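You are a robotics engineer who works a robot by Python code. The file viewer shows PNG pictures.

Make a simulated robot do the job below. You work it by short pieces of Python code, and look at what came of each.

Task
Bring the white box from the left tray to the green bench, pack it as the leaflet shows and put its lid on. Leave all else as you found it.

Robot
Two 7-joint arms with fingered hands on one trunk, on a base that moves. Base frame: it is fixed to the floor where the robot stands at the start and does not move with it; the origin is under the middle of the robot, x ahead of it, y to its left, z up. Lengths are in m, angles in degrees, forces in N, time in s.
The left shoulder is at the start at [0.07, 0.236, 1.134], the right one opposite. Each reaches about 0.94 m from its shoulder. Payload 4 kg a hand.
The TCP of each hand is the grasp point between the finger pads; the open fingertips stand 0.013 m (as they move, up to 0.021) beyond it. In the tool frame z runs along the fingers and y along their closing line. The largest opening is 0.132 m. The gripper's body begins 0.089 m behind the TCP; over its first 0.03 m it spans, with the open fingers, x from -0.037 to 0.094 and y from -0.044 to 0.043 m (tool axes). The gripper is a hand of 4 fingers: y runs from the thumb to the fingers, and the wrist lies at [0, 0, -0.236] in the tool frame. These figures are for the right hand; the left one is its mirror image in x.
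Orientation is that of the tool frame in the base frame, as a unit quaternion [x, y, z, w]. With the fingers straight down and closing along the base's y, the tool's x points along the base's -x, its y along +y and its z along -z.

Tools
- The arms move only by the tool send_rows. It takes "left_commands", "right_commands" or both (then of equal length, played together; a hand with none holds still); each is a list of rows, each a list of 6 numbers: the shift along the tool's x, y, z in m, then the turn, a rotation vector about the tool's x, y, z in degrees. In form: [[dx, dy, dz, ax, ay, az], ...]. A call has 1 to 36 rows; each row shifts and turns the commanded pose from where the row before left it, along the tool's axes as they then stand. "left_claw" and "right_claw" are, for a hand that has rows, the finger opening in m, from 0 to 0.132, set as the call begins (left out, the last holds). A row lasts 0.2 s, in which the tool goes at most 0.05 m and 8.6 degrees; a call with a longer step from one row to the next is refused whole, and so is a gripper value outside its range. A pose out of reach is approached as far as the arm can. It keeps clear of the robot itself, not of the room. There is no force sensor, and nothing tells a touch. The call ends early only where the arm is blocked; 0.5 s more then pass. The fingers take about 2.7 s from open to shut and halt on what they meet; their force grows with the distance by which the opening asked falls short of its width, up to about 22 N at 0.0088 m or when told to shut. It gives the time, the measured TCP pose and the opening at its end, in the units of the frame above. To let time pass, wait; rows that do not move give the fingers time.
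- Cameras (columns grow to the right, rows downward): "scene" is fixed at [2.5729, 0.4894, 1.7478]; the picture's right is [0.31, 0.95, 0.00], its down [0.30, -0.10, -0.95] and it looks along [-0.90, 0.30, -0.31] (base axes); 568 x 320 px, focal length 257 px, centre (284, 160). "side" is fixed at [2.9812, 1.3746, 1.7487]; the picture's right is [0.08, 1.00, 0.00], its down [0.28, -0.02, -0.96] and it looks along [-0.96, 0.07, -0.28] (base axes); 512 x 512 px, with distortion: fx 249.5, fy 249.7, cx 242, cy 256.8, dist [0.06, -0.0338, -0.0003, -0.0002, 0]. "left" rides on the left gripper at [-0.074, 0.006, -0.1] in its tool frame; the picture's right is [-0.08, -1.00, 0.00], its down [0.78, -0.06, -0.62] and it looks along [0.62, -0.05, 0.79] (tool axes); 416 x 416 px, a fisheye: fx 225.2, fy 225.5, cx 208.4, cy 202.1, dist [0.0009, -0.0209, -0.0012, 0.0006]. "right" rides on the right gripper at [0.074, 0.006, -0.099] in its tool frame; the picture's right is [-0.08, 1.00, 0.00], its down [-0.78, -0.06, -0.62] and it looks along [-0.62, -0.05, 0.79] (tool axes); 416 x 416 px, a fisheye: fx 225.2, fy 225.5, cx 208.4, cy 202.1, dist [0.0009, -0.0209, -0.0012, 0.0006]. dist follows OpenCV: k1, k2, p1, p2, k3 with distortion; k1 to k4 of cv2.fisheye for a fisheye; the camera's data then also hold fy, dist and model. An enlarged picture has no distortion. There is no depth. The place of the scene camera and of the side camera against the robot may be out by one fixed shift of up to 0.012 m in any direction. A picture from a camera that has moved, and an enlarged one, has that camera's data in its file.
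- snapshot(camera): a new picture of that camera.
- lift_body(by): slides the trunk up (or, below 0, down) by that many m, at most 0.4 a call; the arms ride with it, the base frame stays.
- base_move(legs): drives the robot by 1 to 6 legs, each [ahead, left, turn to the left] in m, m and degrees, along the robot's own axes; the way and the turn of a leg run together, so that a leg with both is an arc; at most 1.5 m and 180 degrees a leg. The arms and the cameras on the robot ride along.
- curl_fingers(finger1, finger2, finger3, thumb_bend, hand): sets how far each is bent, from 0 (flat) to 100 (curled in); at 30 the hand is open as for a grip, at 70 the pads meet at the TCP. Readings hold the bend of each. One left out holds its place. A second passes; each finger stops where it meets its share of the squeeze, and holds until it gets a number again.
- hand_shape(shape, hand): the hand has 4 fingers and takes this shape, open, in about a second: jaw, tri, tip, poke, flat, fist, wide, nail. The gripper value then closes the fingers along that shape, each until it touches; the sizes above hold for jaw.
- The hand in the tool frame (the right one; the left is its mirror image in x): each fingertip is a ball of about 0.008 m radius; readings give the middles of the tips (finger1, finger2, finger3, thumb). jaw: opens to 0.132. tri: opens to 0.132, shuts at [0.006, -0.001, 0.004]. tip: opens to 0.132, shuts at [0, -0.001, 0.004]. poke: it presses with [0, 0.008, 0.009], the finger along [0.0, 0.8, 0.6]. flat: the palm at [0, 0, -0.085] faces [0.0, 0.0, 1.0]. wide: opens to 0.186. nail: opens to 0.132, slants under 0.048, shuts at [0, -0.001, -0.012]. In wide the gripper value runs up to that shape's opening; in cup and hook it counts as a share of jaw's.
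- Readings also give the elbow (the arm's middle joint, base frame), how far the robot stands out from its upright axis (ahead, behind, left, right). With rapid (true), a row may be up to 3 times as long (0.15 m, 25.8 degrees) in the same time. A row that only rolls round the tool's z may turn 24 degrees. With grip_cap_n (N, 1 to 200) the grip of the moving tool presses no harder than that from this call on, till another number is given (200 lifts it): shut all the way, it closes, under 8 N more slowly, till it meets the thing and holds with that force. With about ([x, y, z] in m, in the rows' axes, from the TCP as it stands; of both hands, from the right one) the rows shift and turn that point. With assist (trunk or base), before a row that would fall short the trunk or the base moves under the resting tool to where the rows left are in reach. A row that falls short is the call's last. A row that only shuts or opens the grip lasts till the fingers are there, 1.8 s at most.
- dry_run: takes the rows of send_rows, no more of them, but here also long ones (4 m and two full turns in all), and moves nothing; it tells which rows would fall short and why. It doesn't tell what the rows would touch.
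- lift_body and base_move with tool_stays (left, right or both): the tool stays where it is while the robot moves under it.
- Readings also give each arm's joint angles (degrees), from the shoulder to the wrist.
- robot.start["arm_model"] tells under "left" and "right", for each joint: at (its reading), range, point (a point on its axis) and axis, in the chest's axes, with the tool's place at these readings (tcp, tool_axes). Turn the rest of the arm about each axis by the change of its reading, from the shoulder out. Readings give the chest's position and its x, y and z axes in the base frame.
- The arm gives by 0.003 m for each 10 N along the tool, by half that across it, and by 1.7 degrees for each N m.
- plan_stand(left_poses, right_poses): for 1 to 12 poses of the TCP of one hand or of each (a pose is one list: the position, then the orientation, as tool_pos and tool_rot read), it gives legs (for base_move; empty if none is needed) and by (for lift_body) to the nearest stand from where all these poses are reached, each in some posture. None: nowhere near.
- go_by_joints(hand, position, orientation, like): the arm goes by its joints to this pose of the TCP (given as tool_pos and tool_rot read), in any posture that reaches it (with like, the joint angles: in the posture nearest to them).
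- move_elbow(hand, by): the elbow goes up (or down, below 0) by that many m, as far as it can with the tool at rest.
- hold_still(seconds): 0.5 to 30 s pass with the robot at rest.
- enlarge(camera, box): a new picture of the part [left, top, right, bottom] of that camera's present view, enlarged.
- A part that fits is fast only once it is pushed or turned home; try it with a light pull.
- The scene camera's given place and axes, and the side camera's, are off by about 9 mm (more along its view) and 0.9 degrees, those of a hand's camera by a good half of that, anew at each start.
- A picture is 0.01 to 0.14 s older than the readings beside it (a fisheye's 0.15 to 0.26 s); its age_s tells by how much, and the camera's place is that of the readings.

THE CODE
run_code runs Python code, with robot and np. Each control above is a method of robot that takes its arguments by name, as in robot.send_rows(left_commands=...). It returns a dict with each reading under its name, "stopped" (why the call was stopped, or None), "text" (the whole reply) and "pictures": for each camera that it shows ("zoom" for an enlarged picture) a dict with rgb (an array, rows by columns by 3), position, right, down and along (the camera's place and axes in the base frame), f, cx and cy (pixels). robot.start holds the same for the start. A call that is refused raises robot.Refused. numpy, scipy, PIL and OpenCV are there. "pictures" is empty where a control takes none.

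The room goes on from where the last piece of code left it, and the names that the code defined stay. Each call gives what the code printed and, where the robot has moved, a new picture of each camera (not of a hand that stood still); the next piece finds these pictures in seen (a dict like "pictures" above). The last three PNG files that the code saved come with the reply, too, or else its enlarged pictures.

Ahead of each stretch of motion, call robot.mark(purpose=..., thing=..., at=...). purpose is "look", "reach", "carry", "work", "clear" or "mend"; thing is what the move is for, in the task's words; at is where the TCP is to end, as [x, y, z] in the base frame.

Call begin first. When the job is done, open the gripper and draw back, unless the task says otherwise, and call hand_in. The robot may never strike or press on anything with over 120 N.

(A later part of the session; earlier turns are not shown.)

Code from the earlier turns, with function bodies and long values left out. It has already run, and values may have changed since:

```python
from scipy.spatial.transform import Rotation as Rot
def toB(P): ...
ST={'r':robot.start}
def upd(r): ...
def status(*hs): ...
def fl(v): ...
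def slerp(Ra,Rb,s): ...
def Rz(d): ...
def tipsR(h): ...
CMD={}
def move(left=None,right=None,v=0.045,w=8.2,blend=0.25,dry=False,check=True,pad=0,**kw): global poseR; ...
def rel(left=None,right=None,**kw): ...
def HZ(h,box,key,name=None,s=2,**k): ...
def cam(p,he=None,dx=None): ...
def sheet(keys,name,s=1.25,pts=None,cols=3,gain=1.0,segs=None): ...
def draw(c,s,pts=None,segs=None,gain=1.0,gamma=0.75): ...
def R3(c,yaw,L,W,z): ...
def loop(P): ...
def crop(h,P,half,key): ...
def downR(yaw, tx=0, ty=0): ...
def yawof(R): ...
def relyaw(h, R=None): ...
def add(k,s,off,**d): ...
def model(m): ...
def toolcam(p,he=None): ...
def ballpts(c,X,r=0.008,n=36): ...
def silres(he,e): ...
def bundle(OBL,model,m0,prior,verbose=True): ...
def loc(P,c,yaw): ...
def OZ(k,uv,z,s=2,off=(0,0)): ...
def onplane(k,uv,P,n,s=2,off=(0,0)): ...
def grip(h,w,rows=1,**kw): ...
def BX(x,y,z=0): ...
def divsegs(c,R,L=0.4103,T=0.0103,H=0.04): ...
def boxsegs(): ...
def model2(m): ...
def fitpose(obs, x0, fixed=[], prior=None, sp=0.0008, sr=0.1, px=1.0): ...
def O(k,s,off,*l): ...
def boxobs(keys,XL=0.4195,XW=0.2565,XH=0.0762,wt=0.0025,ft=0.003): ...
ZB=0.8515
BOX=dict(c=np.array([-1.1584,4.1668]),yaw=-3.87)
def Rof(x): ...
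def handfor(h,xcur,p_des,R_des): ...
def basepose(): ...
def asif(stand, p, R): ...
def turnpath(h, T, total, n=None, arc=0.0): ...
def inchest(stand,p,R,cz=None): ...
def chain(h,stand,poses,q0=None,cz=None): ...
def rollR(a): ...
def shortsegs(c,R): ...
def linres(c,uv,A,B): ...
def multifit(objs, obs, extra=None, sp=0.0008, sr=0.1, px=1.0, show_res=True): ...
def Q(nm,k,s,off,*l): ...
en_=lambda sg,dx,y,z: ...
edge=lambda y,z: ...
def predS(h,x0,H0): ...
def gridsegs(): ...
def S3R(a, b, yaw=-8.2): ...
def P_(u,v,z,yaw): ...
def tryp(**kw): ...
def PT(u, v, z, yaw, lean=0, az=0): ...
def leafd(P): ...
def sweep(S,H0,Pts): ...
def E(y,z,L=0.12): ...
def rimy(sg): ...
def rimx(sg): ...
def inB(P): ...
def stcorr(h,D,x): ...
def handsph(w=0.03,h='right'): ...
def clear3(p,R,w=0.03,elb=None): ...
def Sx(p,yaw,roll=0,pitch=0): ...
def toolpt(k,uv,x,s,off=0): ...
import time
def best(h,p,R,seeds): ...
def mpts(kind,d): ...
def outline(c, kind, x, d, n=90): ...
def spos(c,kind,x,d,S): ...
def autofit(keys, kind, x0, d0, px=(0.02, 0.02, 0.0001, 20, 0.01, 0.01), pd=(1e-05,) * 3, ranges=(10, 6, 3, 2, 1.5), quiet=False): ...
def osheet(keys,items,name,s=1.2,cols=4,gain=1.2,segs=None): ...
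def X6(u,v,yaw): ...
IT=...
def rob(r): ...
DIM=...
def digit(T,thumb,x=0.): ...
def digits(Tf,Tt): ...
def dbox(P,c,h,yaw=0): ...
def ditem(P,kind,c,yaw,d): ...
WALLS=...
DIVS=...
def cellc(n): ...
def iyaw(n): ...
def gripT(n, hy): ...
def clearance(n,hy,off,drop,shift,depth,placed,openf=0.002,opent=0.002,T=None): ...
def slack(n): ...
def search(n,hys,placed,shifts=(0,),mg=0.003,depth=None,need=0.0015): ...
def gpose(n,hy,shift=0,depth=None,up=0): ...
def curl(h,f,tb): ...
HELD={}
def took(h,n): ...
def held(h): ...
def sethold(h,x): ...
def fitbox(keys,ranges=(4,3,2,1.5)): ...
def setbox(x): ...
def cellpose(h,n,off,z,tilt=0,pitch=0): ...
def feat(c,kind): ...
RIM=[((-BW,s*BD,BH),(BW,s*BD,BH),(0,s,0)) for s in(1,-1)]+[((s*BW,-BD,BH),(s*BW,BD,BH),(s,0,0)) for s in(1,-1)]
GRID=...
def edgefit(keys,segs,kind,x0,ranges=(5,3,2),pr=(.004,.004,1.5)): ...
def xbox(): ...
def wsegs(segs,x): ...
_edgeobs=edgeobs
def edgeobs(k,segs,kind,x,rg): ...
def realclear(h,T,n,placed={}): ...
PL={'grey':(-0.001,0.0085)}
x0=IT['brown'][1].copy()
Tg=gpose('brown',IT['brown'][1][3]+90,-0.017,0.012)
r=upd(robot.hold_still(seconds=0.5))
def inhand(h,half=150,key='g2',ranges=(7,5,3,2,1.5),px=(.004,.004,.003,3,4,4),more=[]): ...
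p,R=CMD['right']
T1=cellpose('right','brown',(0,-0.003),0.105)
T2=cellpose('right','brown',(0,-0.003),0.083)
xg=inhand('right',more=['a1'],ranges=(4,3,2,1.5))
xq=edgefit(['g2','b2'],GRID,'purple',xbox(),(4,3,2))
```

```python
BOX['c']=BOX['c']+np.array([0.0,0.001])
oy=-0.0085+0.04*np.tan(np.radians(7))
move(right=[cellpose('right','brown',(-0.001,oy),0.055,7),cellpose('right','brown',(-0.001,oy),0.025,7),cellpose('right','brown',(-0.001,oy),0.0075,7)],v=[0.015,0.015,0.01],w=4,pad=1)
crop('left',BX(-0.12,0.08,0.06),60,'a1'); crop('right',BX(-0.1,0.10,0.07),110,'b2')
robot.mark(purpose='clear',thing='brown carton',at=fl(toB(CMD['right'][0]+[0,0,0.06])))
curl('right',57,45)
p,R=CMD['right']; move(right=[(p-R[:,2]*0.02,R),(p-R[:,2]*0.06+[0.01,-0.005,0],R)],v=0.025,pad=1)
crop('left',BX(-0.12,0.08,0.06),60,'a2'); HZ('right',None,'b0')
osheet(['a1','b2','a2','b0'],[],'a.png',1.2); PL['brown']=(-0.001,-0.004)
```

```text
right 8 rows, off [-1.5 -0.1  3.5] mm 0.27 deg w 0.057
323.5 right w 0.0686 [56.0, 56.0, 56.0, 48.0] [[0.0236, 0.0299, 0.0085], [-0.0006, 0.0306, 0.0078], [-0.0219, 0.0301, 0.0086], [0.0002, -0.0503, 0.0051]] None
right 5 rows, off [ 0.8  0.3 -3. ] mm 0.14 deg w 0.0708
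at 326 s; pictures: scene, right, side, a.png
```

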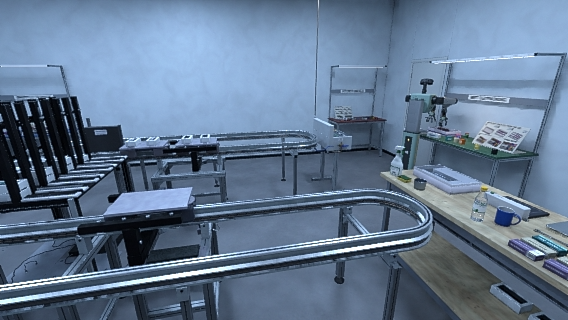

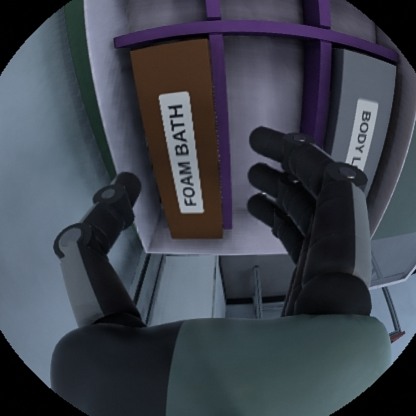

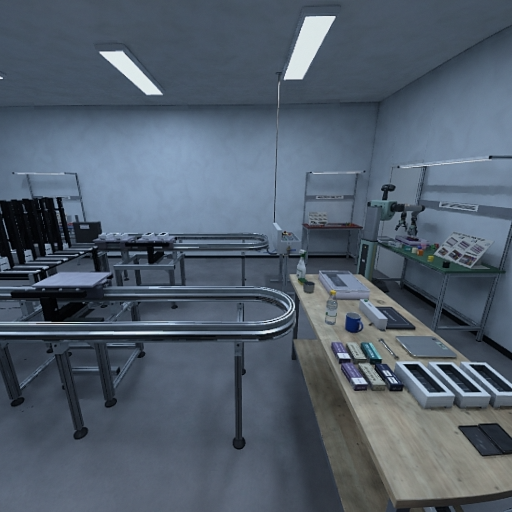

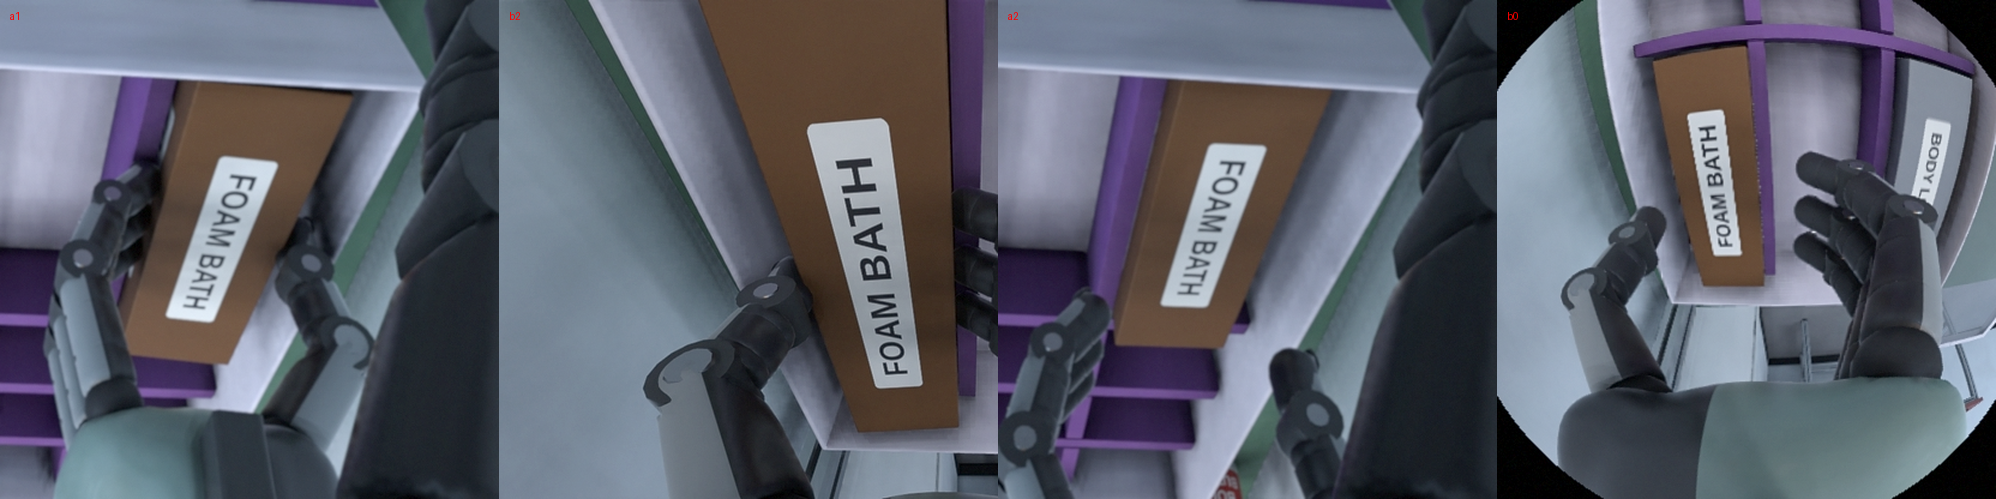

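```python
def gripT(n,hy):
    k,_,d=IT[n]; R=downR(hy); out_=[]
    for x,sg,r in((0.023,1,.006),(0,1,.006),(-0.023,1,.006),(0,-1,.0076)):
        T=np.linspace(0.06,0,241); P=np.outer(T*sg,R[:,1])+x*R[:,0]+[0,0,0.045]; dd=ditem(P,k,np.zeros(3),iyaw(n),d)-r; out_.append(T[np.argmax(dd<0)] if (dd<0).any() else 0.008)
    return np.array(out_)
def tiltR(tx,ty): return Rot.from_rotvec(np.radians([tx,ty,0])).as_matrix()
def itempts(n):
    k,_,d=IT[n]; P=mpts(k,d); B=P[:4] if k=='box' else P[48:96]*[1,1,0]; return np.vstack([B+[0,0,z] for z in np.linspace(0,d[2]-0.003,9)])@Rz(iyaw(n)).T
def obst(P,placed,n):
    o={'wall':np.min([dbox(P,*w) for w in WALLS],0),'div':np.min([dbox(P,*w) for w in DIVS],0)}
    for m,po in placed.items():
        if m!=n and np.abs(cellc(m)-cellc(n))[1]<0.1: o[m]=ditem(P,IT[m][0],cellc(m)+[po[0],po[1],0],iyaw(m),IT[m][2])
    return o
def search2(n,hys,placed,shifts=(0,),tilts=((0,0),),mg=0.002,need=0.002,depth=None,top=3,op=0.003):
    k,_,d=IT[n]; sx,sy=slack(n); depth=depth or (0.0135 if k=='oval' else 0.0105); IP=itempts(n); res=[]
    OX,OY,DR=np.meshgrid(np.linspace(-1,1,9)*(sx-mg),np.linspace(-1,1,5)*(sy-mg),np.arange(0.001,0.034,0.002),indexing='ij'); OF=np.c_[OX.ravel(),OY.ravel(),DR.ravel()]
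    for hy in hys:
        T=gripT(n,hy); R=downR(hy)
        for sh in shifts:
            L=digits(T[:3]+sh+(op if sh==0 else 0.001 if sh>0 else 1.5*op),T[3]-sh+(op if sh==0 else 0.001 if sh<0 else 1.5*op)); HP=L[:,:3]@R.T+[0,0,d[2]-depth+0.0045]-sh*R[:,1]; m_=HP[:,2]<0.11; HP=HP[m_]; r=L[m_,3]
            for tl in tilts:
                Rt=tiltR(*tl); I=IP@Rt.T; lz=-I[:,2].min(); C=cellc(n)+OF+[0,0,lz]
                o=obst((C[:,None]+HP@Rt.T).reshape(-1,3),placed,n); cl={a:(b.reshape(len(C),-1)-r).min(1) for a,b in o.items()}; m=np.min(list(cl.values()),0)
                ok=m>=need
                if tl!=(0,0) and ok.any():
                    ii=np.nonzero(ok)[0]; oi=obst((C[ii][:,None]+I).reshape(-1,3),{},n); ok[ii]=np.min([b.reshape(len(ii),-1).min(1) for b in oi.values()],0)>=mg-2e-4
                if not ok.any(): continue
                cost=OF[:,2]+0.6*lz-0.5*np.minimum(m,0.004)+0.05*np.hypot(OF[:,0],OF[:,1])+0.05*abs(sh); cost[~ok]=9; i=cost.argmin()
                res.append((round(cost[i],4),dict(hy=hy,shift=sh,tilt=tl,off=OF[i,:2].round(4).tolist(),drop=round(OF[i,2],3).item(),lz=round(lz,4).item(),near=min(cl,key=lambda a:cl[a][i]),m=round(m[i],4).item())))
    res.sort(key=lambda a:a[0])
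    for c_,r_ in res[:top]: print(n,c_,r_)
    return res[0][1]
t0=time.time(); pl=dict(PL); PLAN={}
PLAN['green']=search2('green',[-90,-100,-80,-110],pl,(0,0.015),[(0,0),(-5,0),(0,-5),(-5,-5),(-8,-5)],top=5); pl['green']=PLAN['green']['off']
PLAN['pink']=search2('pink',[0],pl,(0,0.01,0.02),[(0,0),(0,-6),(0,-10),(0,-14)],top=5); pl['pink']=PLAN['pink']['off']
PLAN['cream']=search2('cream',[0],pl,(0,0.01,0.018),[(0,0),(0,-6),(0,-10),(0,-14)],top=5); search2('cream',[-90],pl); pl['cream']=PLAN['cream']['off']
PLAN['orange']=search2('orange',[0,180],pl); pl['orange']=PLAN['orange']['off']
PLAN['blue']=search2('blue',[0,180],pl); pl['blue']=PLAN['blue']['off']
PLAN['red']=search2('red',[180,170,190,160,200],pl); pl['red']=PLAN['red']['off']
PLAN['teal']=search2('teal',[0,180],pl); pl['teal']=PLAN['teal']['off']
PLAN['yellow']=search2('yellow',[-90,-60,-120,-45,-135],pl); pl['yellow']=PLAN['yellow']['off']
PLAN['black']=search2('black',[0,180],pl); pl['black']=PLAN['black']['off']
PLAN['shampoo']=search2('shampoo',[-90],pl); print(time.time()-t0)
```

```text
green 0.0025 {'hy': -100, 'shift': 0.015, 'tilt': (0, -5), 'off': [0.0, 0.0109], 'drop': 0.001, 'lz': 0.0022, 'near': 'wall', 'm': 0.0021}
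green 0.0028 {'hy': -110, 'shift': 0.015, 'tilt': (-5, -5), 'off': [0.0, 0.0054], 'drop': 0.001, 'lz': 0.0031, 'near': 'div', 'm': 0.0023}
green 0.0032 {'hy': -100, 'shift': 0.015, 'tilt': (0, 0), 'off': [0.0, 0.0109], 'drop': 0.003, 'lz': -0.0, 'near': 'wall', 'm': 0.0022}
green 0.0041 {'hy': -100, 'shift': 0.015, 'tilt': (-5, -5), 'off': [0.0, 0.0054], 'drop': 0.003, 'lz': 0.0031, 'near': 'div', 'm': 0.0036}
green 0.0041 {'hy': -110, 'shift': 0.015, 'tilt': (-5, 0), 'off': [0.0, 0.0054], 'drop': 0.003, 'lz': 0.0022, 'near': 'div', 'm': 0.0024}
pink 0.0074 {'hy': 0, 'shift': 0.01, 'tilt': (0, -14), 'off': [0.0016, 0.0], 'drop': 0.005, 'lz': 0.0055, 'near': 'div', 'm': 0.003}
pink 0.0079 {'hy': 0, 'shift': 0.02, 'tilt': (0, -14), 'off': [0.0016, 0.0], 'drop': 0.005, 'lz': 0.0055, 'near': 'div', 'm': 0.003}
pink 0.0085 {'hy': 0, 'shift': 0.02, 'tilt': (0, -10), 'off': [-0.0016, 0.0], 'drop': 0.007, 'lz': 0.0039, 'near': 'wall', 'm': 0.0039}
pink 0.0088 {'hy': 0, 'shift': 0, 'tilt': (0, -14), 'off': [0.0, 0.0], 'drop': 0.007, 'lz': 0.0055, 'near': 'wall', 'm': 0.0029}
pink 0.0089 {'hy': 0, 'shift': 0.01, 'tilt': (0, -10), 'off': [-0.0016, 0.0], 'drop': 0.007, 'lz': 0.0039, 'near': 'wall', 'm': 0.002}
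cream 0.0045 {'hy': 0, 'shift': 0.01, 'tilt': (0, -10), 'off': [-0.002, 0.0], 'drop': 0.003, 'lz': 0.0036, 'near': 'wall', 'm': 0.0026}
cream 0.0045 {'hy': 0, 'shift': 0.018, 'tilt': (0, -10), 'off': [-0.002, 0.0], 'drop': 0.003, 'lz': 0.0036, 'near': 'div', 'm': 0.0033}
cream 0.005 {'hy': 0, 'shift': 0, 'tilt': (0, -14), 'off': [0.0, 0.0], 'drop': 0.003, 'lz': 0.005, 'near': 'div', 'm': 0.002}
cream 0.0055 {'hy': 0, 'shift': 0.01, 'tilt': (0, -14), 'off': [0.0, 0.0], 'drop': 0.003, 'lz': 0.005, 'near': 'div', 'm': 0.0021}
cream 0.0059 {'hy': 0, 'shift': 0.018, 'tilt': (0, -14), 'off': [0.0, 0.0], 'drop': 0.003, 'lz': 0.005, 'near': 'div', 'm': 0.0021}
cream 0.0002 {'hy': -90, 'shift': 0, 'tilt': (0, 0), 'off': [-0.0039, 0.0036], 'drop': 0.001, 'lz': -0.0, 'near': 'pink', 'm': 0.0021}
orange -0.0004 {'hy': 180, 'shift': 0, 'tilt': (0, 0), 'off': [-0.0027, 0.0], 'drop': 0.001, 'lz': -0.0, 'near': 'div', 'm': 0.003}
orange -0.0003 {'hy': 0, 'shift': 0, 'tilt': (0, 0), 'off': [-0.004, 0.0], 'drop': 0.001, 'lz': -0.0, 'near': 'div', 'm': 0.003}
blue -0.001 {'hy': 180, 'shift': 0, 'tilt': (0, 0), 'off': [0.0, 0.0], 'drop': 0.001, 'lz': -0.0, 'near': 'div', 'm': 0.004}
blue -0.0008 {'hy': 0, 'shift': 0, 'tilt': (0, 0), 'off': [-0.0034, 0.0], 'drop': 0.001, 'lz': -0.0, 'near': 'div', 'm': 0.004}
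red 0.0016 {'hy': 200, 'shift': 0, 'tilt': (0, 0), 'off': [0.0033, 0.0054], 'drop': 0.003, 'lz': -0.0, 'near': 'blue', 'm': 0.0033}
red 0.0019 {'hy': 160, 'shift': 0, 'tilt': (0, 0), 'off': [0.0033, -0.0109], 'drop': 0.003, 'lz': -0.0, 'near': 'brown', 'm': 0.0034}
red 0.0022 {'hy': 170, 'shift': 0, 'tilt': (0, 0), 'off': [0.0016, -0.0109], 'drop': 0.003, 'lz': -0.0, 'near': 'brown', 'm': 0.0027}
teal -0.0005 {'hy': 0, 'shift': 0, 'tilt': (0, 0), 'off': [0.0, 0.0], 'drop': 0.001, 'lz': -0.0, 'near': 'div', 'm': 0.003}
teal -0.0005 {'hy': 180, 'shift': 0, 'tilt': (0, 0), 'off': [0.0, 0.0], 'drop': 0.001, 'lz': -0.0, 'near': 'div', 'm': 0.003}
yellow -0.0002 {'hy': -60, 'shift': 0, 'tilt': (0, 0), 'off': [0.0, 0.0], 'drop': 0.001, 'lz': -0.0, 'near': 'div', 'm': 0.0025}
yellow -0.0002 {'hy': -120, 'shift': 0, 'tilt': (0, 0), 'off': [0.0017, 0.0], 'drop': 0.001, 'lz': -0.0, 'near': 'div', 'm': 0.0025}
yellow 0.0012 {'hy': -90, 'shift': 0, 'tilt': (0, 0), 'off': [0.0, 0.0], 'drop': 0.003, 'lz': -0.0, 'near': 'div', 'm': 0.0037}
black 0.0017 {'hy': 180, 'shift': 0, 'tilt': (0, 0), 'off': [-0.0019, 0.0], 'drop': 0.003, 'lz': -0.0, 'near': 'orange', 'm': 0.0027}
black 0.0036 {'hy': 0, 'shift': 0, 'tilt': (0, 0), 'off': [-0.0019, 0.0], 'drop': 0.005, 'lz': -0.0, 'near': 'orange', 'm': 0.003}
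shampoo 0.0056 {'hy': -90, 'shift': 0, 'tilt': (0, 0), 'off': [0.0, 0.0], 'drop': 0.007, 'lz': -0.0, 'near': 'grey', 'm': 0.0028}
15.912976503372192
at 326 s; pictures: none, as the robot has not moved
```

```python
pl2={k:v for k,v in pl.items() if k in('grey','brown','pink','cream','orange','blue','red')}
search2('green',[100,110,115,120,125,130],pl2,(0,),[(0,0),(-5,0),(0,-5),(-5,-5)],top=3)
search2('green',[-90,-100,-110,-120],PL,(0,),[(0,0),(-5,0),(0,-5),(-5,-5),(-10,-5),(-10,0),(-12,-4)],top=3)
def fitat(h,n,half=75,key='g1',ranges=(7,5,3,2,1.5)):
    k,x,d=IT[n]; crop(h,x[:3]+[0,0,0.03],half,key); x2,_=autofit([key],k,x,d,px=(.006,.006,2e-5,5 if k!='jar' else 0.01,.01,.01),ranges=ranges); print(n,'moved by mm',((x2-x)[:2]*1000).round(1),round(x2[3]-x[3],1)); IT[n][1]=x2
hy=IT['pink'][1][3]-90; Tg=gpose('pink',hy,0,0.0105); p,R=CMD['right']
wr=[(p+[0.06,-0.02,0.035],downR(-85)),(Tg[0]+[-0.03,0,0.085],downR(hy-6)),(Tg[0]+[0,0,0.06],Tg[1])]
print(tryp(right=wr+[Tg]))
robot.mark(purpose='reach',thing='pink box',at=fl(toB(Tg[0])))
move(right=wr,right_claw=0.07,pad=2); status(); fitat('right','pink'); HZ('right',None,'g0')
osheet(['g1','g0'],IT.values(),'a.png',1.5)
```

```text
green 0.0085 {'hy': 115, 'shift': 0, 'tilt': (0, 0), 'off': [0.0017, 0.0109], 'drop': 0.009, 'lz': -0.0, 'near': 'cream', 'm': 0.0021}
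green 0.0093 {'hy': 110, 'shift': 0, 'tilt': (-5, 0), 'off': [0.0025, 0.0054], 'drop': 0.009, 'lz': 0.0022, 'near': 'wall', 'm': 0.0027}
green 0.0094 {'hy': 115, 'shift': 0, 'tilt': (0, -5), 'off': [0.0034, 0.0109], 'drop': 0.009, 'lz': 0.0022, 'near': 'cream', 'm': 0.0031}
green 0.0044 {'hy': -120, 'shift': 0, 'tilt': (-10, -5), 'off': [0.0, 0.0054], 'drop': 0.003, 'lz': 0.0049, 'near': 'div', 'm': 0.0036}
green 0.0049 {'hy': -110, 'shift': 0, 'tilt': (-10, -5), 'off': [0.0, 0.0054], 'drop': 0.003, 'lz': 0.0049, 'near': 'div', 'm': 0.0026}
green 0.0051 {'hy': -120, 'shift': 0, 'tilt': (-12, -4), 'off': [0.0, 0.0], 'drop': 0.003, 'lz': 0.0055, 'near': 'wall', 'm': 0.0025}
OK
right 14 rows, off [ 1.2 -0.1 -1.3] mm 0.35 deg w 0.0703
t 329.1 base(room) [-0.9197  3.6139] 110.65 chest z 1.3996
left [-1.2683  4.1791  1.0122] y [-0.0689 -0.9976 -0.0058] z [-0.0021  0.006  -1.    ] w 0.1319 bend [30.0, 29.0, 30.0, 27.0] 
    q [92.3, 13.0, -111.6, 59.9, -72.2, 11.9, -66.4] elb [-1.3356  3.9026  1.4033]
right [-0.629   4.1183  0.9662] y [ 0.9357 -0.3529  0.0034] z [ 0.0024 -0.0032 -1.    ] w 0.0703 bend [49.0, 49.0, 49.0, 48.0] 
    q [102.2, 83.1, -126.9, 115.7, -66.9, -9.3, -108.3] elb [-0.4284  3.9516  1.3958]
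box [-0.6321  4.1186  0.8515 69.9927 -0.0088 -0.0036] dims [0.059  0.0453 0.062 ] n [90] med res mm 0.17
pink moved by mm [-1.8  0.2] 0.4
at 329 s; pictures: scene, right, side, a.png
```

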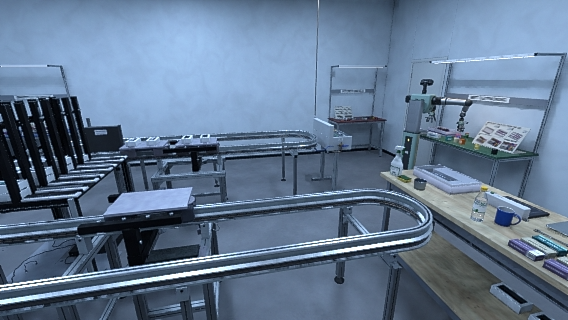

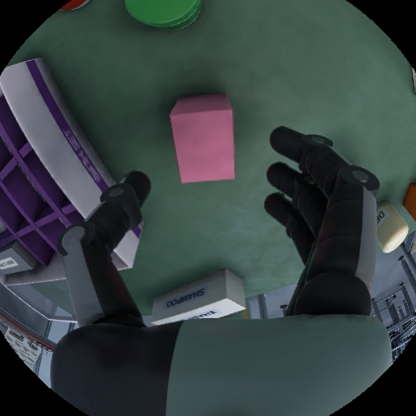

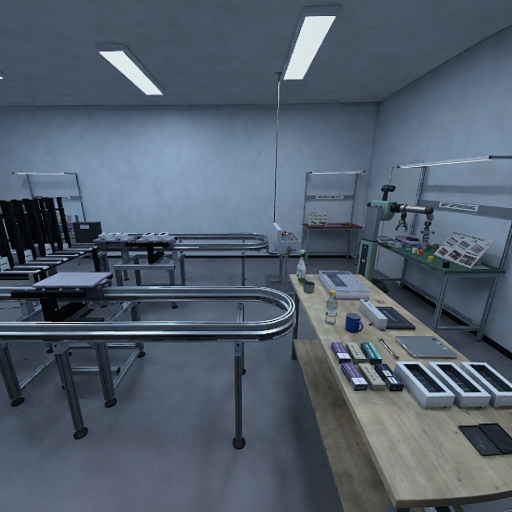

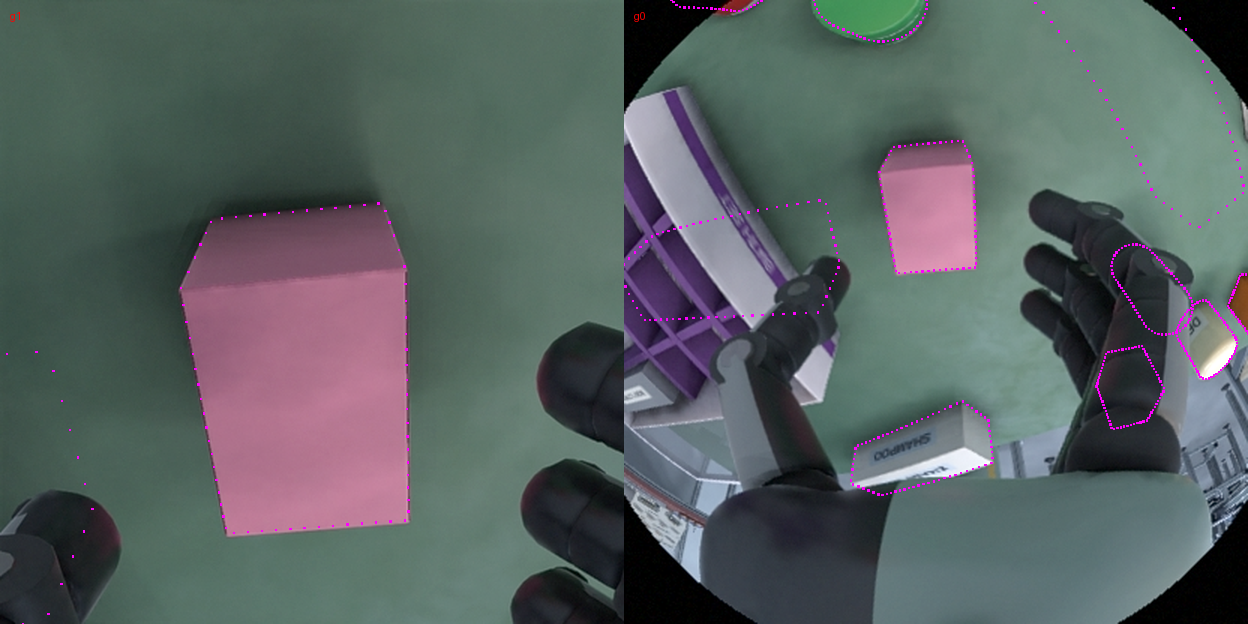

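```python
def pick(h,n,hy,depth=None,shift=-0.001):
    depth=depth or (0.0135 if IT[n][0]=='oval' else 0.011); Tg=gpose(n,hy,shift,depth)
    move(**{h:[(Tg[0]+[0,0,0.03],Tg[1]),Tg]},v=0.028); grip(h,0.0); took(h,n)
def cp(h,n,z,off=None,tilt=None):
    P=PLAN[n]; off=P['off'] if off is None else off; tl=P['tilt'] if tilt is None else tilt; return cellpose(h,n,off,z,*tl)
def look(h,n,half=90,extra=None,grid=True):
    xg=inhand(h,half=half,ranges=(5,3,2,1.5),px=(.003,.003,.002,4 if IT[n][0]!='jar' else 0.01,4,4)); sethold(h,xg); ks=['g2']
    crop(h,BX(*(cellc(n)[:2]*0.6),0.03) if extra is None else extra,125,'b2'); ks.append('b2')
    xq=edgefit(ks,GRID,'purple',xbox(),(4,3,2)); print('item in grid',((xg[:3]-xq[:3])@Rof(xq)-cellc(n)).round(4),round(xg[3]-xq[3],1),xg[4:].round(1))
    osheet(ks,[(IT[n][0],xg,IT[n][2])],'a.png',1.7,segs=wsegs(RIM,xq)+wsegs(GRID,xq)); return xq
PLAN['pink']=dict(hy=0,tilt=(0,-13),off=[0.0,0.0],drop=0.007,lz=0.005)
pick('right','pink',IT['pink'][1][3]-90); HELD['right']['goal']=86
robot.mark(purpose='carry',thing='pink box',at=fl(toB(cp('right','pink',0.015)[0])))
p,R=CMD['right']
move(right=[(p+[0,0,0.04],R),(p+[-0.02,0.015,0.10],R),cp('right','pink',0.10,tilt=(0,-6)),cp('right','pink',0.075,off=(-0.004,0),tilt=(0,-8))],pad=2)
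xq=look('right','pink')
```

```text
right 4 rows, off [-0.4  0.4 -1.9] mm 0.3 deg w 0.0703
right w 0.0412 [58.0, 58.0, 58.0, 57.0] [[0.0228, 0.0279, 0.0054], [-0.0004, 0.0275, 0.0047], [-0.0225, 0.0276, 0.005], [0.0, -0.0299, 0.0029]]
right 10 rows, off [ 0.3 -1.4 -1.2] mm 0.36 deg w 0.0411
box [-0.7867  4.2448  0.9264 86.3426 -0.5836 -7.136 ] dims [0.059  0.0453 0.062 ] n [90] med res mm 0.18
shift mm [-0.7  2.2  0.4] [-0.1 -0.6  0.9] [58.0, 58.0, 58.0, 57.0] 
tips in item [[0.0207, -0.0287, 0.0483], [-0.0025, -0.0284, 0.0491], [-0.0246, -0.0286, 0.049], [-0.0024, 0.029, 0.0499]]
purple rel. BOX mm [-1.6  5.9] yaw -0.17 n [25, 126] sd [0.38 0.47 0.18]
item in grid [-0.0033 -0.0038  0.0719] 90.1 [-0.6 -7.1]
at 335 s; pictures: scene, right, side, a.png
```

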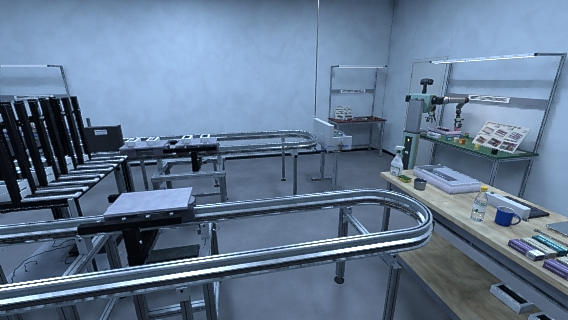

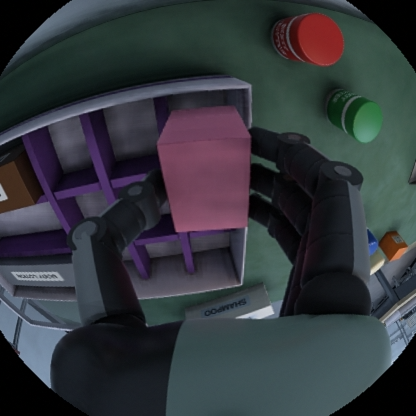

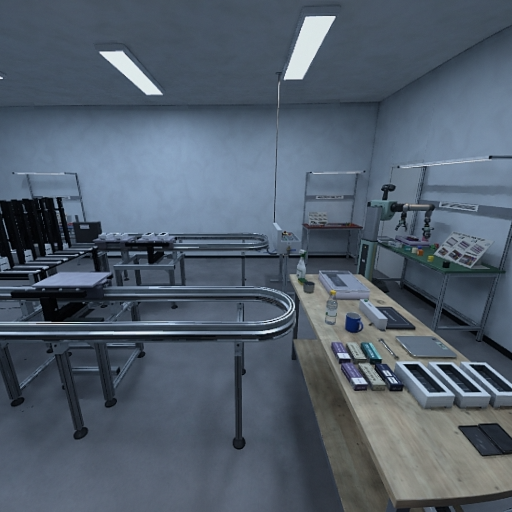

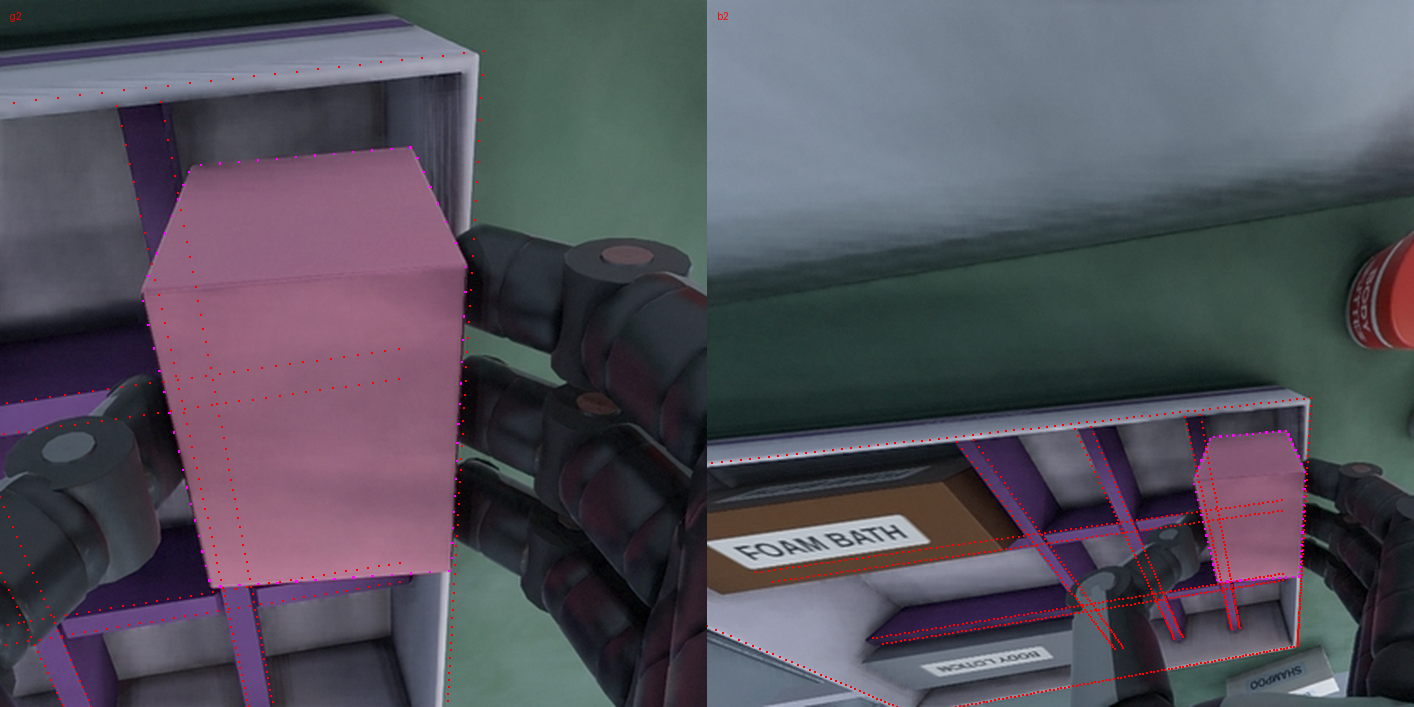

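```python
setbox(xq)
def itemclear(n,off,z,tilt):
    I=itempts(n)@tiltR(*tilt).T+cellc(n)+[off[0],off[1],z-0.003]; return {k:round(float(v.min())*1000,1) for k,v in obst(I,PL,n).items() if v.min()<0.01}
for z,off,tl in((0.05,(-0.002,0),(0,-11)),(0.035,(-0.001,0),(0,-13)),(0.025,(0,0),(0,-13)),(0.015,(0,0),(0,-13))): print(z,realclear('right',cp('right','pink',z,off,tl),'pink',PL),itemclear('pink',off,z,tl))
move(right=[cp('right','pink',0.05,(-0.002,0),(0,-11)),cp('right','pink',0.03,(-0.001,0)),cp('right','pink',0.015,(-0.0005,0))],v=[0.015,0.012,0.01],w=4,pad=1)
xq=look('right','pink')
```

```text
0.05 {} {'wall': 9.1, 'div': 7.4}
0.035 {'wall': 12.2} {'wall': 9.1, 'div': 4.9}
0.025 {'wall': 6.4, 'div': 13.5} {'wall': 9.1, 'div': 4.1}
0.015 {'wall': 1.9, 'div': 3.5} {'wall': 9.1, 'div': 2.4}
right 7 rows, off [ 0.3 -0.3  1.5] mm 0.15 deg w 0.0411
box [ -0.7835   4.2473   0.8667  86.276    0.2876 -13.5061] dims [0.059  0.0453 0.062 ] n [64] med res mm 0.07
shift mm [ 0.1 -1.  -0.2] [ 0.1  0.3 -0.5] [58.0, 58.0, 58.0, 57.0] 
tips in item [[0.0221, -0.0294, 0.0497], [-0.0011, -0.0289, 0.0505], [-0.0232, -0.029, 0.0503], [-0.0006, 0.0285, 0.0518]]
purple rel. BOX mm [0.7 1.5] yaw 0.89 n [23, 121] sd [0.46 0.4  0.15]
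item in grid [ 0.0003 -0.0053  0.0122] 89.2 [  0.3 -13.5]
at 337 s; pictures: scene, right, side, a.png
```

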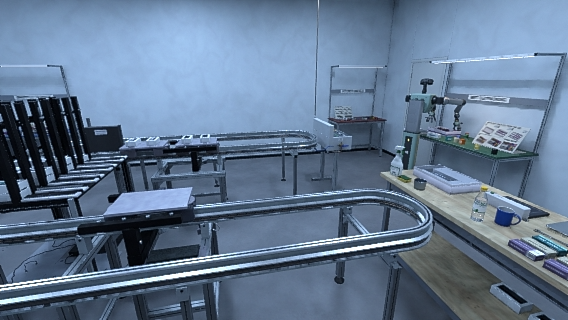

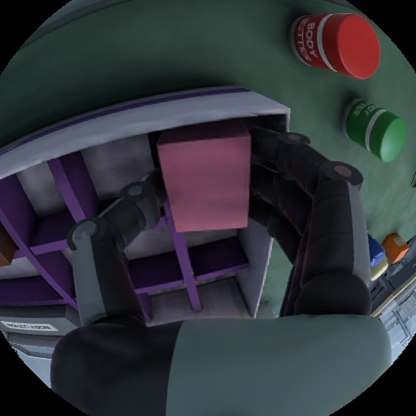

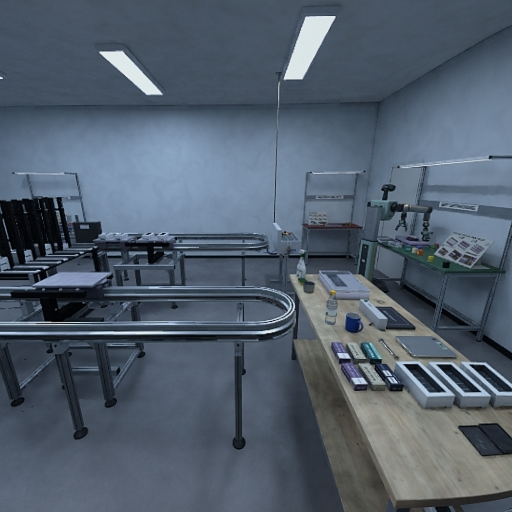

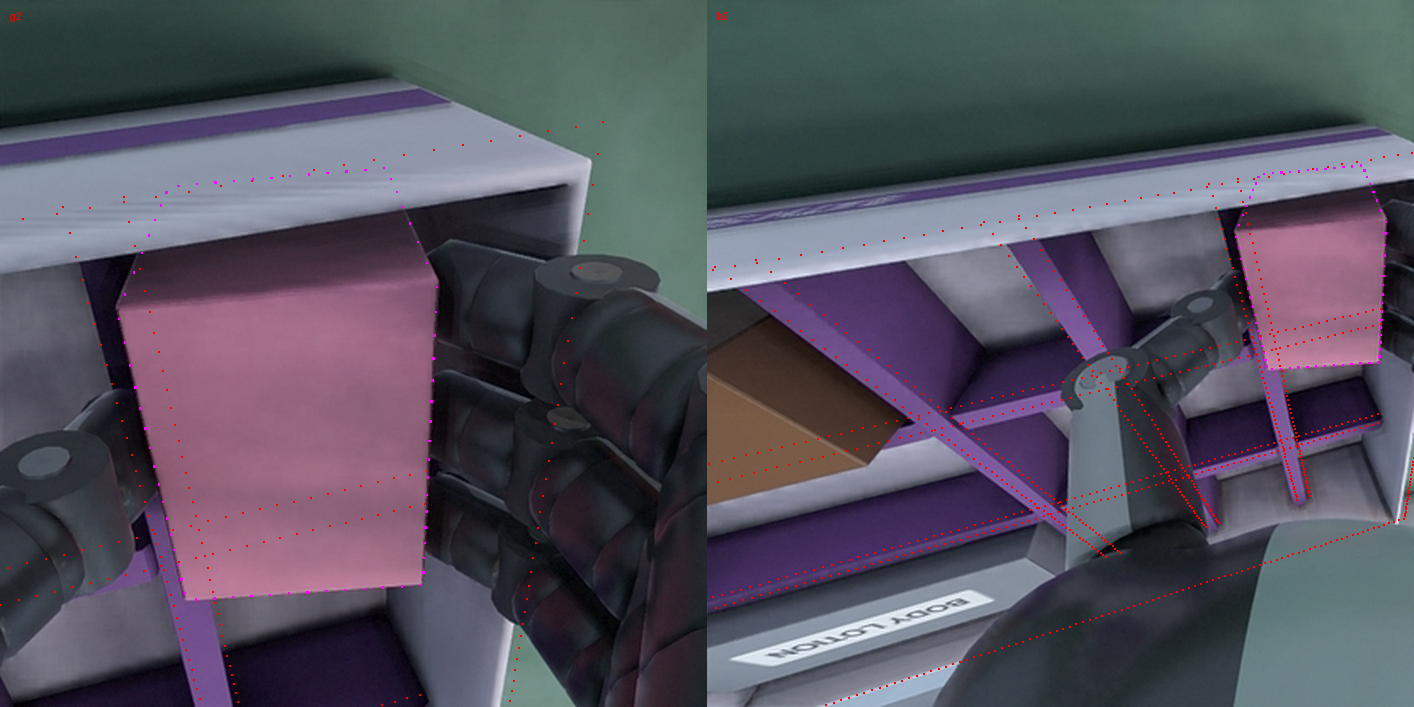

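```python
robot.mark(purpose='clear',thing='pink box',at=fl(toB(CMD['right'][0]+[-0.01,0,0.07])))
curl('right',None,50)
p,R=CMD['right']; move(right=[(p-R[:,2]*0.02,R),(p-R[:,2]*0.07,slerp(R,downR(-15),0.6))],v=0.025,pad=1)
crop('right',BX(0.17,0.08,0.04),80,'g1'); HZ('right',None,'b0'); crop('left',BX(0.15,0.05,0.05),45,'a1')
def settled(n,keys,off=None):
    k,_,d=IT[n]; c=cellc(n); off=PLAN[n]['off'] if off is None else off; x0=np.r_[BX(c[0]+off[0],c[1]+off[1],0.003),BOX['yaw']+iyaw(n),0,0]; return k,x0,d
osheet(['g1','b0','a1'],[settled('pink',0)],'a.png',1.5,segs=wsegs(RIM,xbox()))
```

```text
338.1 right w 0.0569 [58.0, 58.0, 58.0, 51.0] [[0.0237, 0.0273, 0.0043], [-0.0001, 0.0272, 0.0053], [-0.0229, 0.0263, 0.0052], [-0.0001, -0.0411, 0.0029]] None
right 5 rows, off [-0.  -0.7  0.7] mm 0.23 deg w 0.058
at 340 s; pictures: scene, right, side, a.png
```

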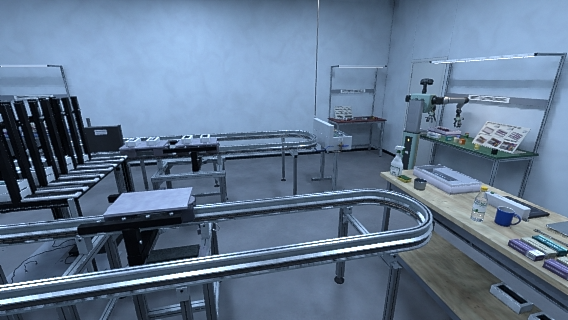

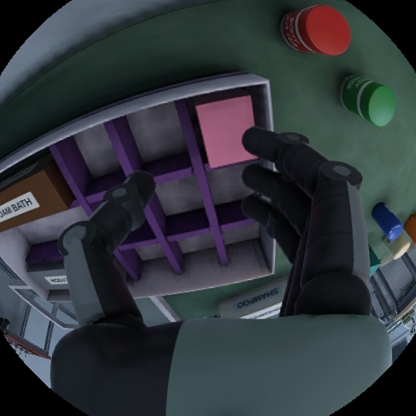

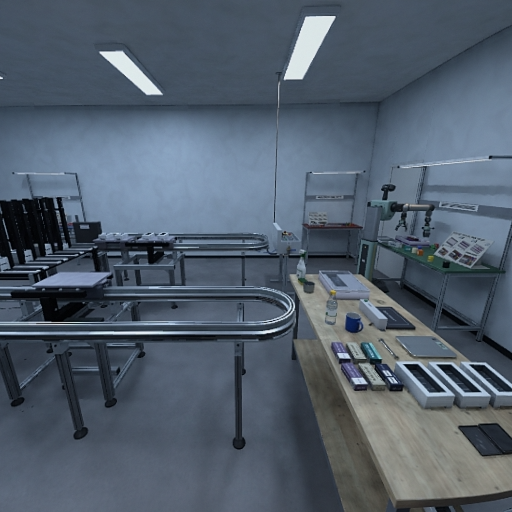

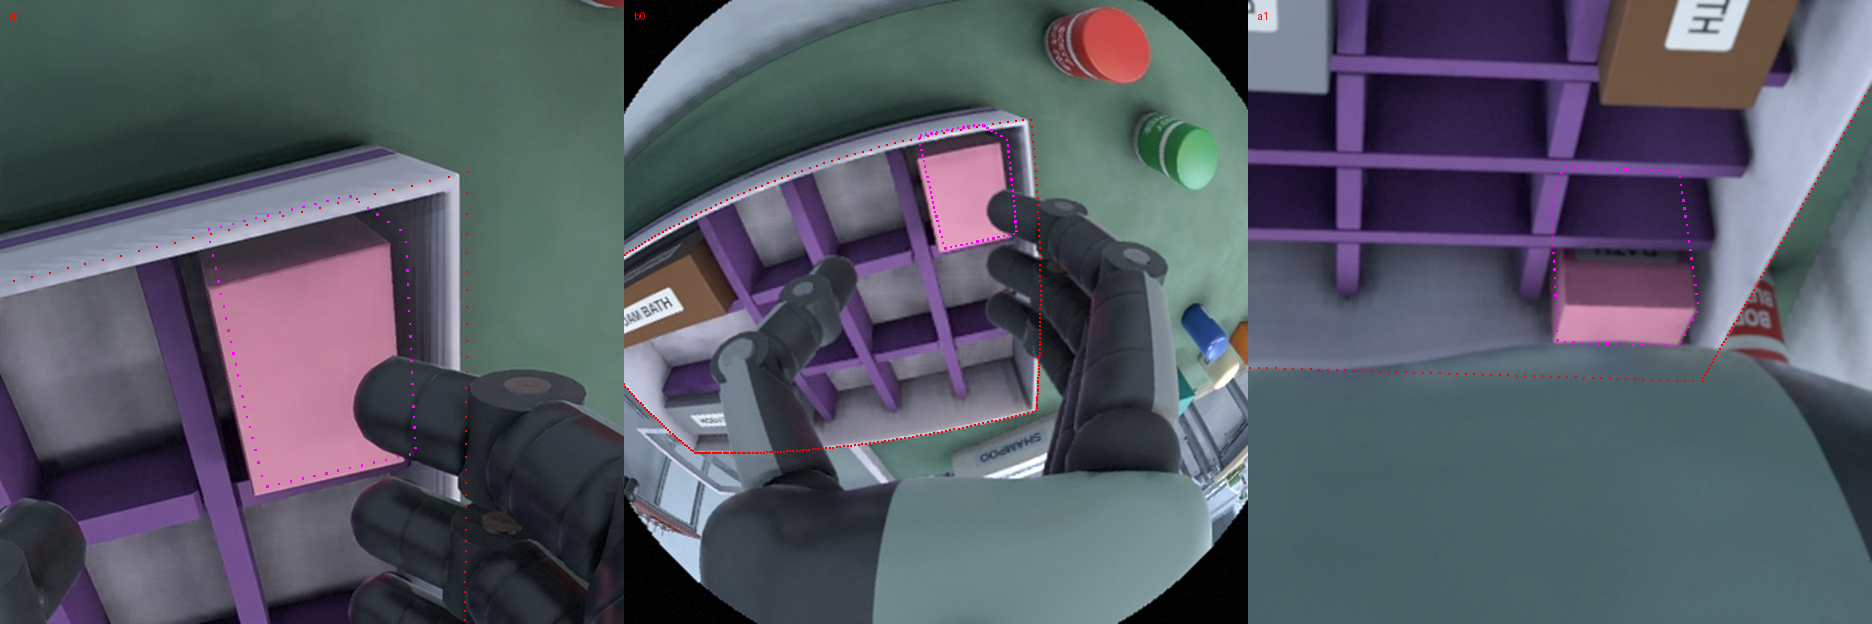

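```python
def visible(Pl,cl):
    s=np.linspace(0,1,40)[None,:,None]; d=cl-Pl; L=np.minimum((0.08-Pl[:,2])/d[:,2],1)[:,None,None]; Q_=Pl[:,None]+d[:,None]*L*s; f=Q_.reshape(-1,3)
    o=obst(f,{},'pink'); m=np.minimum(o['wall'],o['div'])
    for n,po in PL.items(): m=np.minimum(m,ditem(f,IT[n][0],cellc(n)+[po[0],po[1],0],iyaw(n),IT[n][2])-0.004)
    m=m.reshape(len(Pl),-1); far=np.linalg.norm(Q_-Pl[:,None],axis=2)>0.012
    return ~((m<0.0012)&far).any(1)
_eo2=edgeobs
def edgeobs(k,segs,kind,x,rg):
    c,O_=_eo2(k,segs,kind,x,rg)
    if kind=='purple' and len(O_):
        v=visible(O_[0],(c['position']-x[:3])@Rof(x))&(O_[3]>0.6); O_=[a[v] for a in O_] if v.any() else []
    return c,O_
PL['pink']=(-0.002,-0.003)
crop('right',BX(0.08,0.0,0.04),110,'b2'); crop('right',BX(0.19,-0.08,0.04),60,'b3')
xq=edgefit(['g1','b2','b3'],GRID,'purple',xbox(),(4,3,2)); xr=edgefit(['g1','b2','b3'],RIM,'rim',xbox(),(4,3,2))
osheet(['g1','b2','b3'],[],'a.png',1.5,segs=wsegs(RIM,xq)+wsegs(GRID,xq))
PLAN['cream']=search2('cream',[0],PL,(0,),[(0,-10),(0,-12),(0,-14)],top=2)
search2('green',[-100,-110,-120,-130],{**PL,'cream':(-0.002,0.004)},(0,),[(-5,-5),(-10,-5),(-10,0),(-12,-4),(-8,-8)],top=3)
```

```text
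purple rel. BOX mm [0.3 2.2] yaw 0.8 n [32, 114, 7] sd [0.33 0.34 0.11]
rim rel. BOX mm [-1.7 -0. ] yaw 0.01 n [32, 72, 39] sd [0.37 0.3  0.13]
cream 0.005 {'hy': 0, 'shift': 0, 'tilt': (0, -14), 'off': [0.0, 0.0], 'drop': 0.003, 'lz': 0.005, 'near': 'div', 'm': 0.002}
cream 0.0066 {'hy': 0, 'shift': 0, 'tilt': (0, -12), 'off': [-0.002, 0.0], 'drop': 0.005, 'lz': 0.0043, 'near': 'wall', 'm': 0.0021}
green 0.0044 {'hy': -120, 'shift': 0, 'tilt': (-10, -5), 'off': [0.0, 0.0054], 'drop': 0.003, 'lz': 0.0049, 'near': 'div', 'm': 0.0036}
green 0.005 {'hy': -110, 'shift': 0, 'tilt': (-8, -8), 'off': [0.0017, 0.0054], 'drop': 0.003, 'lz': 0.005, 'near': 'wall', 'm': 0.0026}
green 0.0051 {'hy': -120, 'shift': 0, 'tilt': (-12, -4), 'off': [0.0, 0.0], 'drop': 0.003, 'lz': 0.0055, 'near': 'wall', 'm': 0.0025}
at 340 s; pictures: a.png
```

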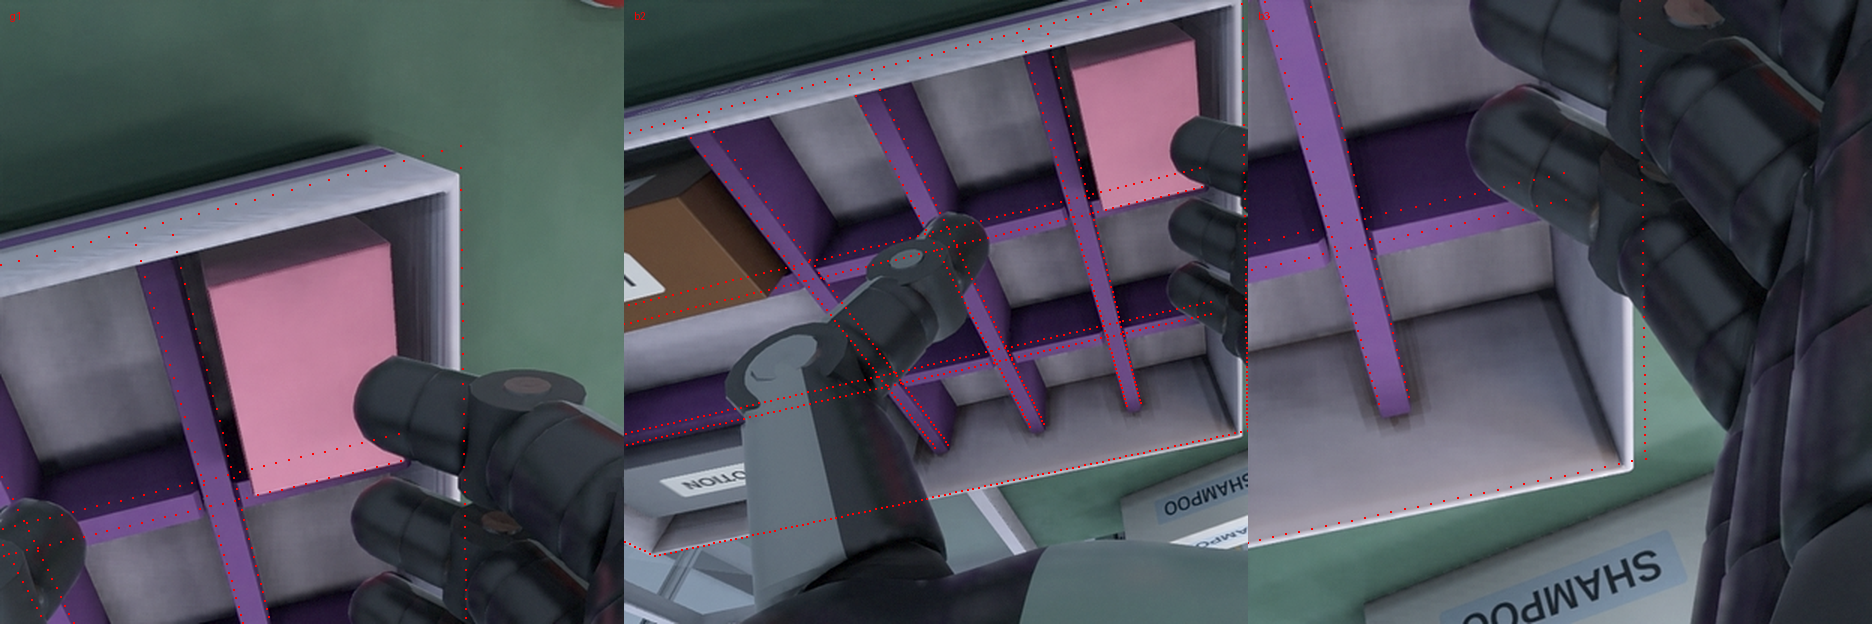

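```python
def edgeobs(k,segs,kind,x,rg):
    cl=(cam(k)['position']-x[:3])@Rof(x); S2=[s for s in segs if (cl-np.array(s[0]))@np.array(s[2],float)<-0.003]
    c,O_=_edgeobs(k,S2,kind,x,rg)
    if kind=='purple' and len(O_):
        v=visible(O_[0],cl)&(O_[3]>0.5); O_=[a[v] for a in O_] if v.any() else []
    return c,O_
xq=edgefit(['g1','b2','b3'],GRID,'purple',xbox(),(4,3,2),pr=(.004,.004,.3)); xr=edgefit(['g1','b2','b3'],RIM,'rim',xbox(),(4,3,2),pr=(.004,.004,.3)); setbox(xr)
hy=IT['cream'][1][3]-90; Tg=gpose('cream',hy,0,0.0135); p,R=CMD['right']
wr=[(np.array([-0.66,4.16,1.0]),downR(-22)),(Tg[0]+[-0.03,0.04,0.085],downR(hy)),(Tg[0]+[0,0,0.06],Tg[1])]
print(tryp(right=wr+[Tg]))
chain('right',basepose(),wr+[Tg]);
```

```text
purple rel. BOX mm [-1.9 -2.1] yaw 0.37 n [4, 25, 4] sd [0.64 0.77 0.3 ]
rim rel. BOX mm [-1.7 -0.4] yaw 0.03 n [10, 33, 39] sd [0.38 0.57 0.19]
OK
[  86.   76. -103.  109.  -75.   -6. -105.] 0.0 9
[  50.  126.  -99.  128.  -43.   -6. -126.] 0.0 16
[  25.  123. -100.  125.  -17.   -4. -129.] 0.0 19
[   5.  112.  -92.  118.   -3.   -7. -125.] 0.0 26
at 340 s; pictures: scene, side
```

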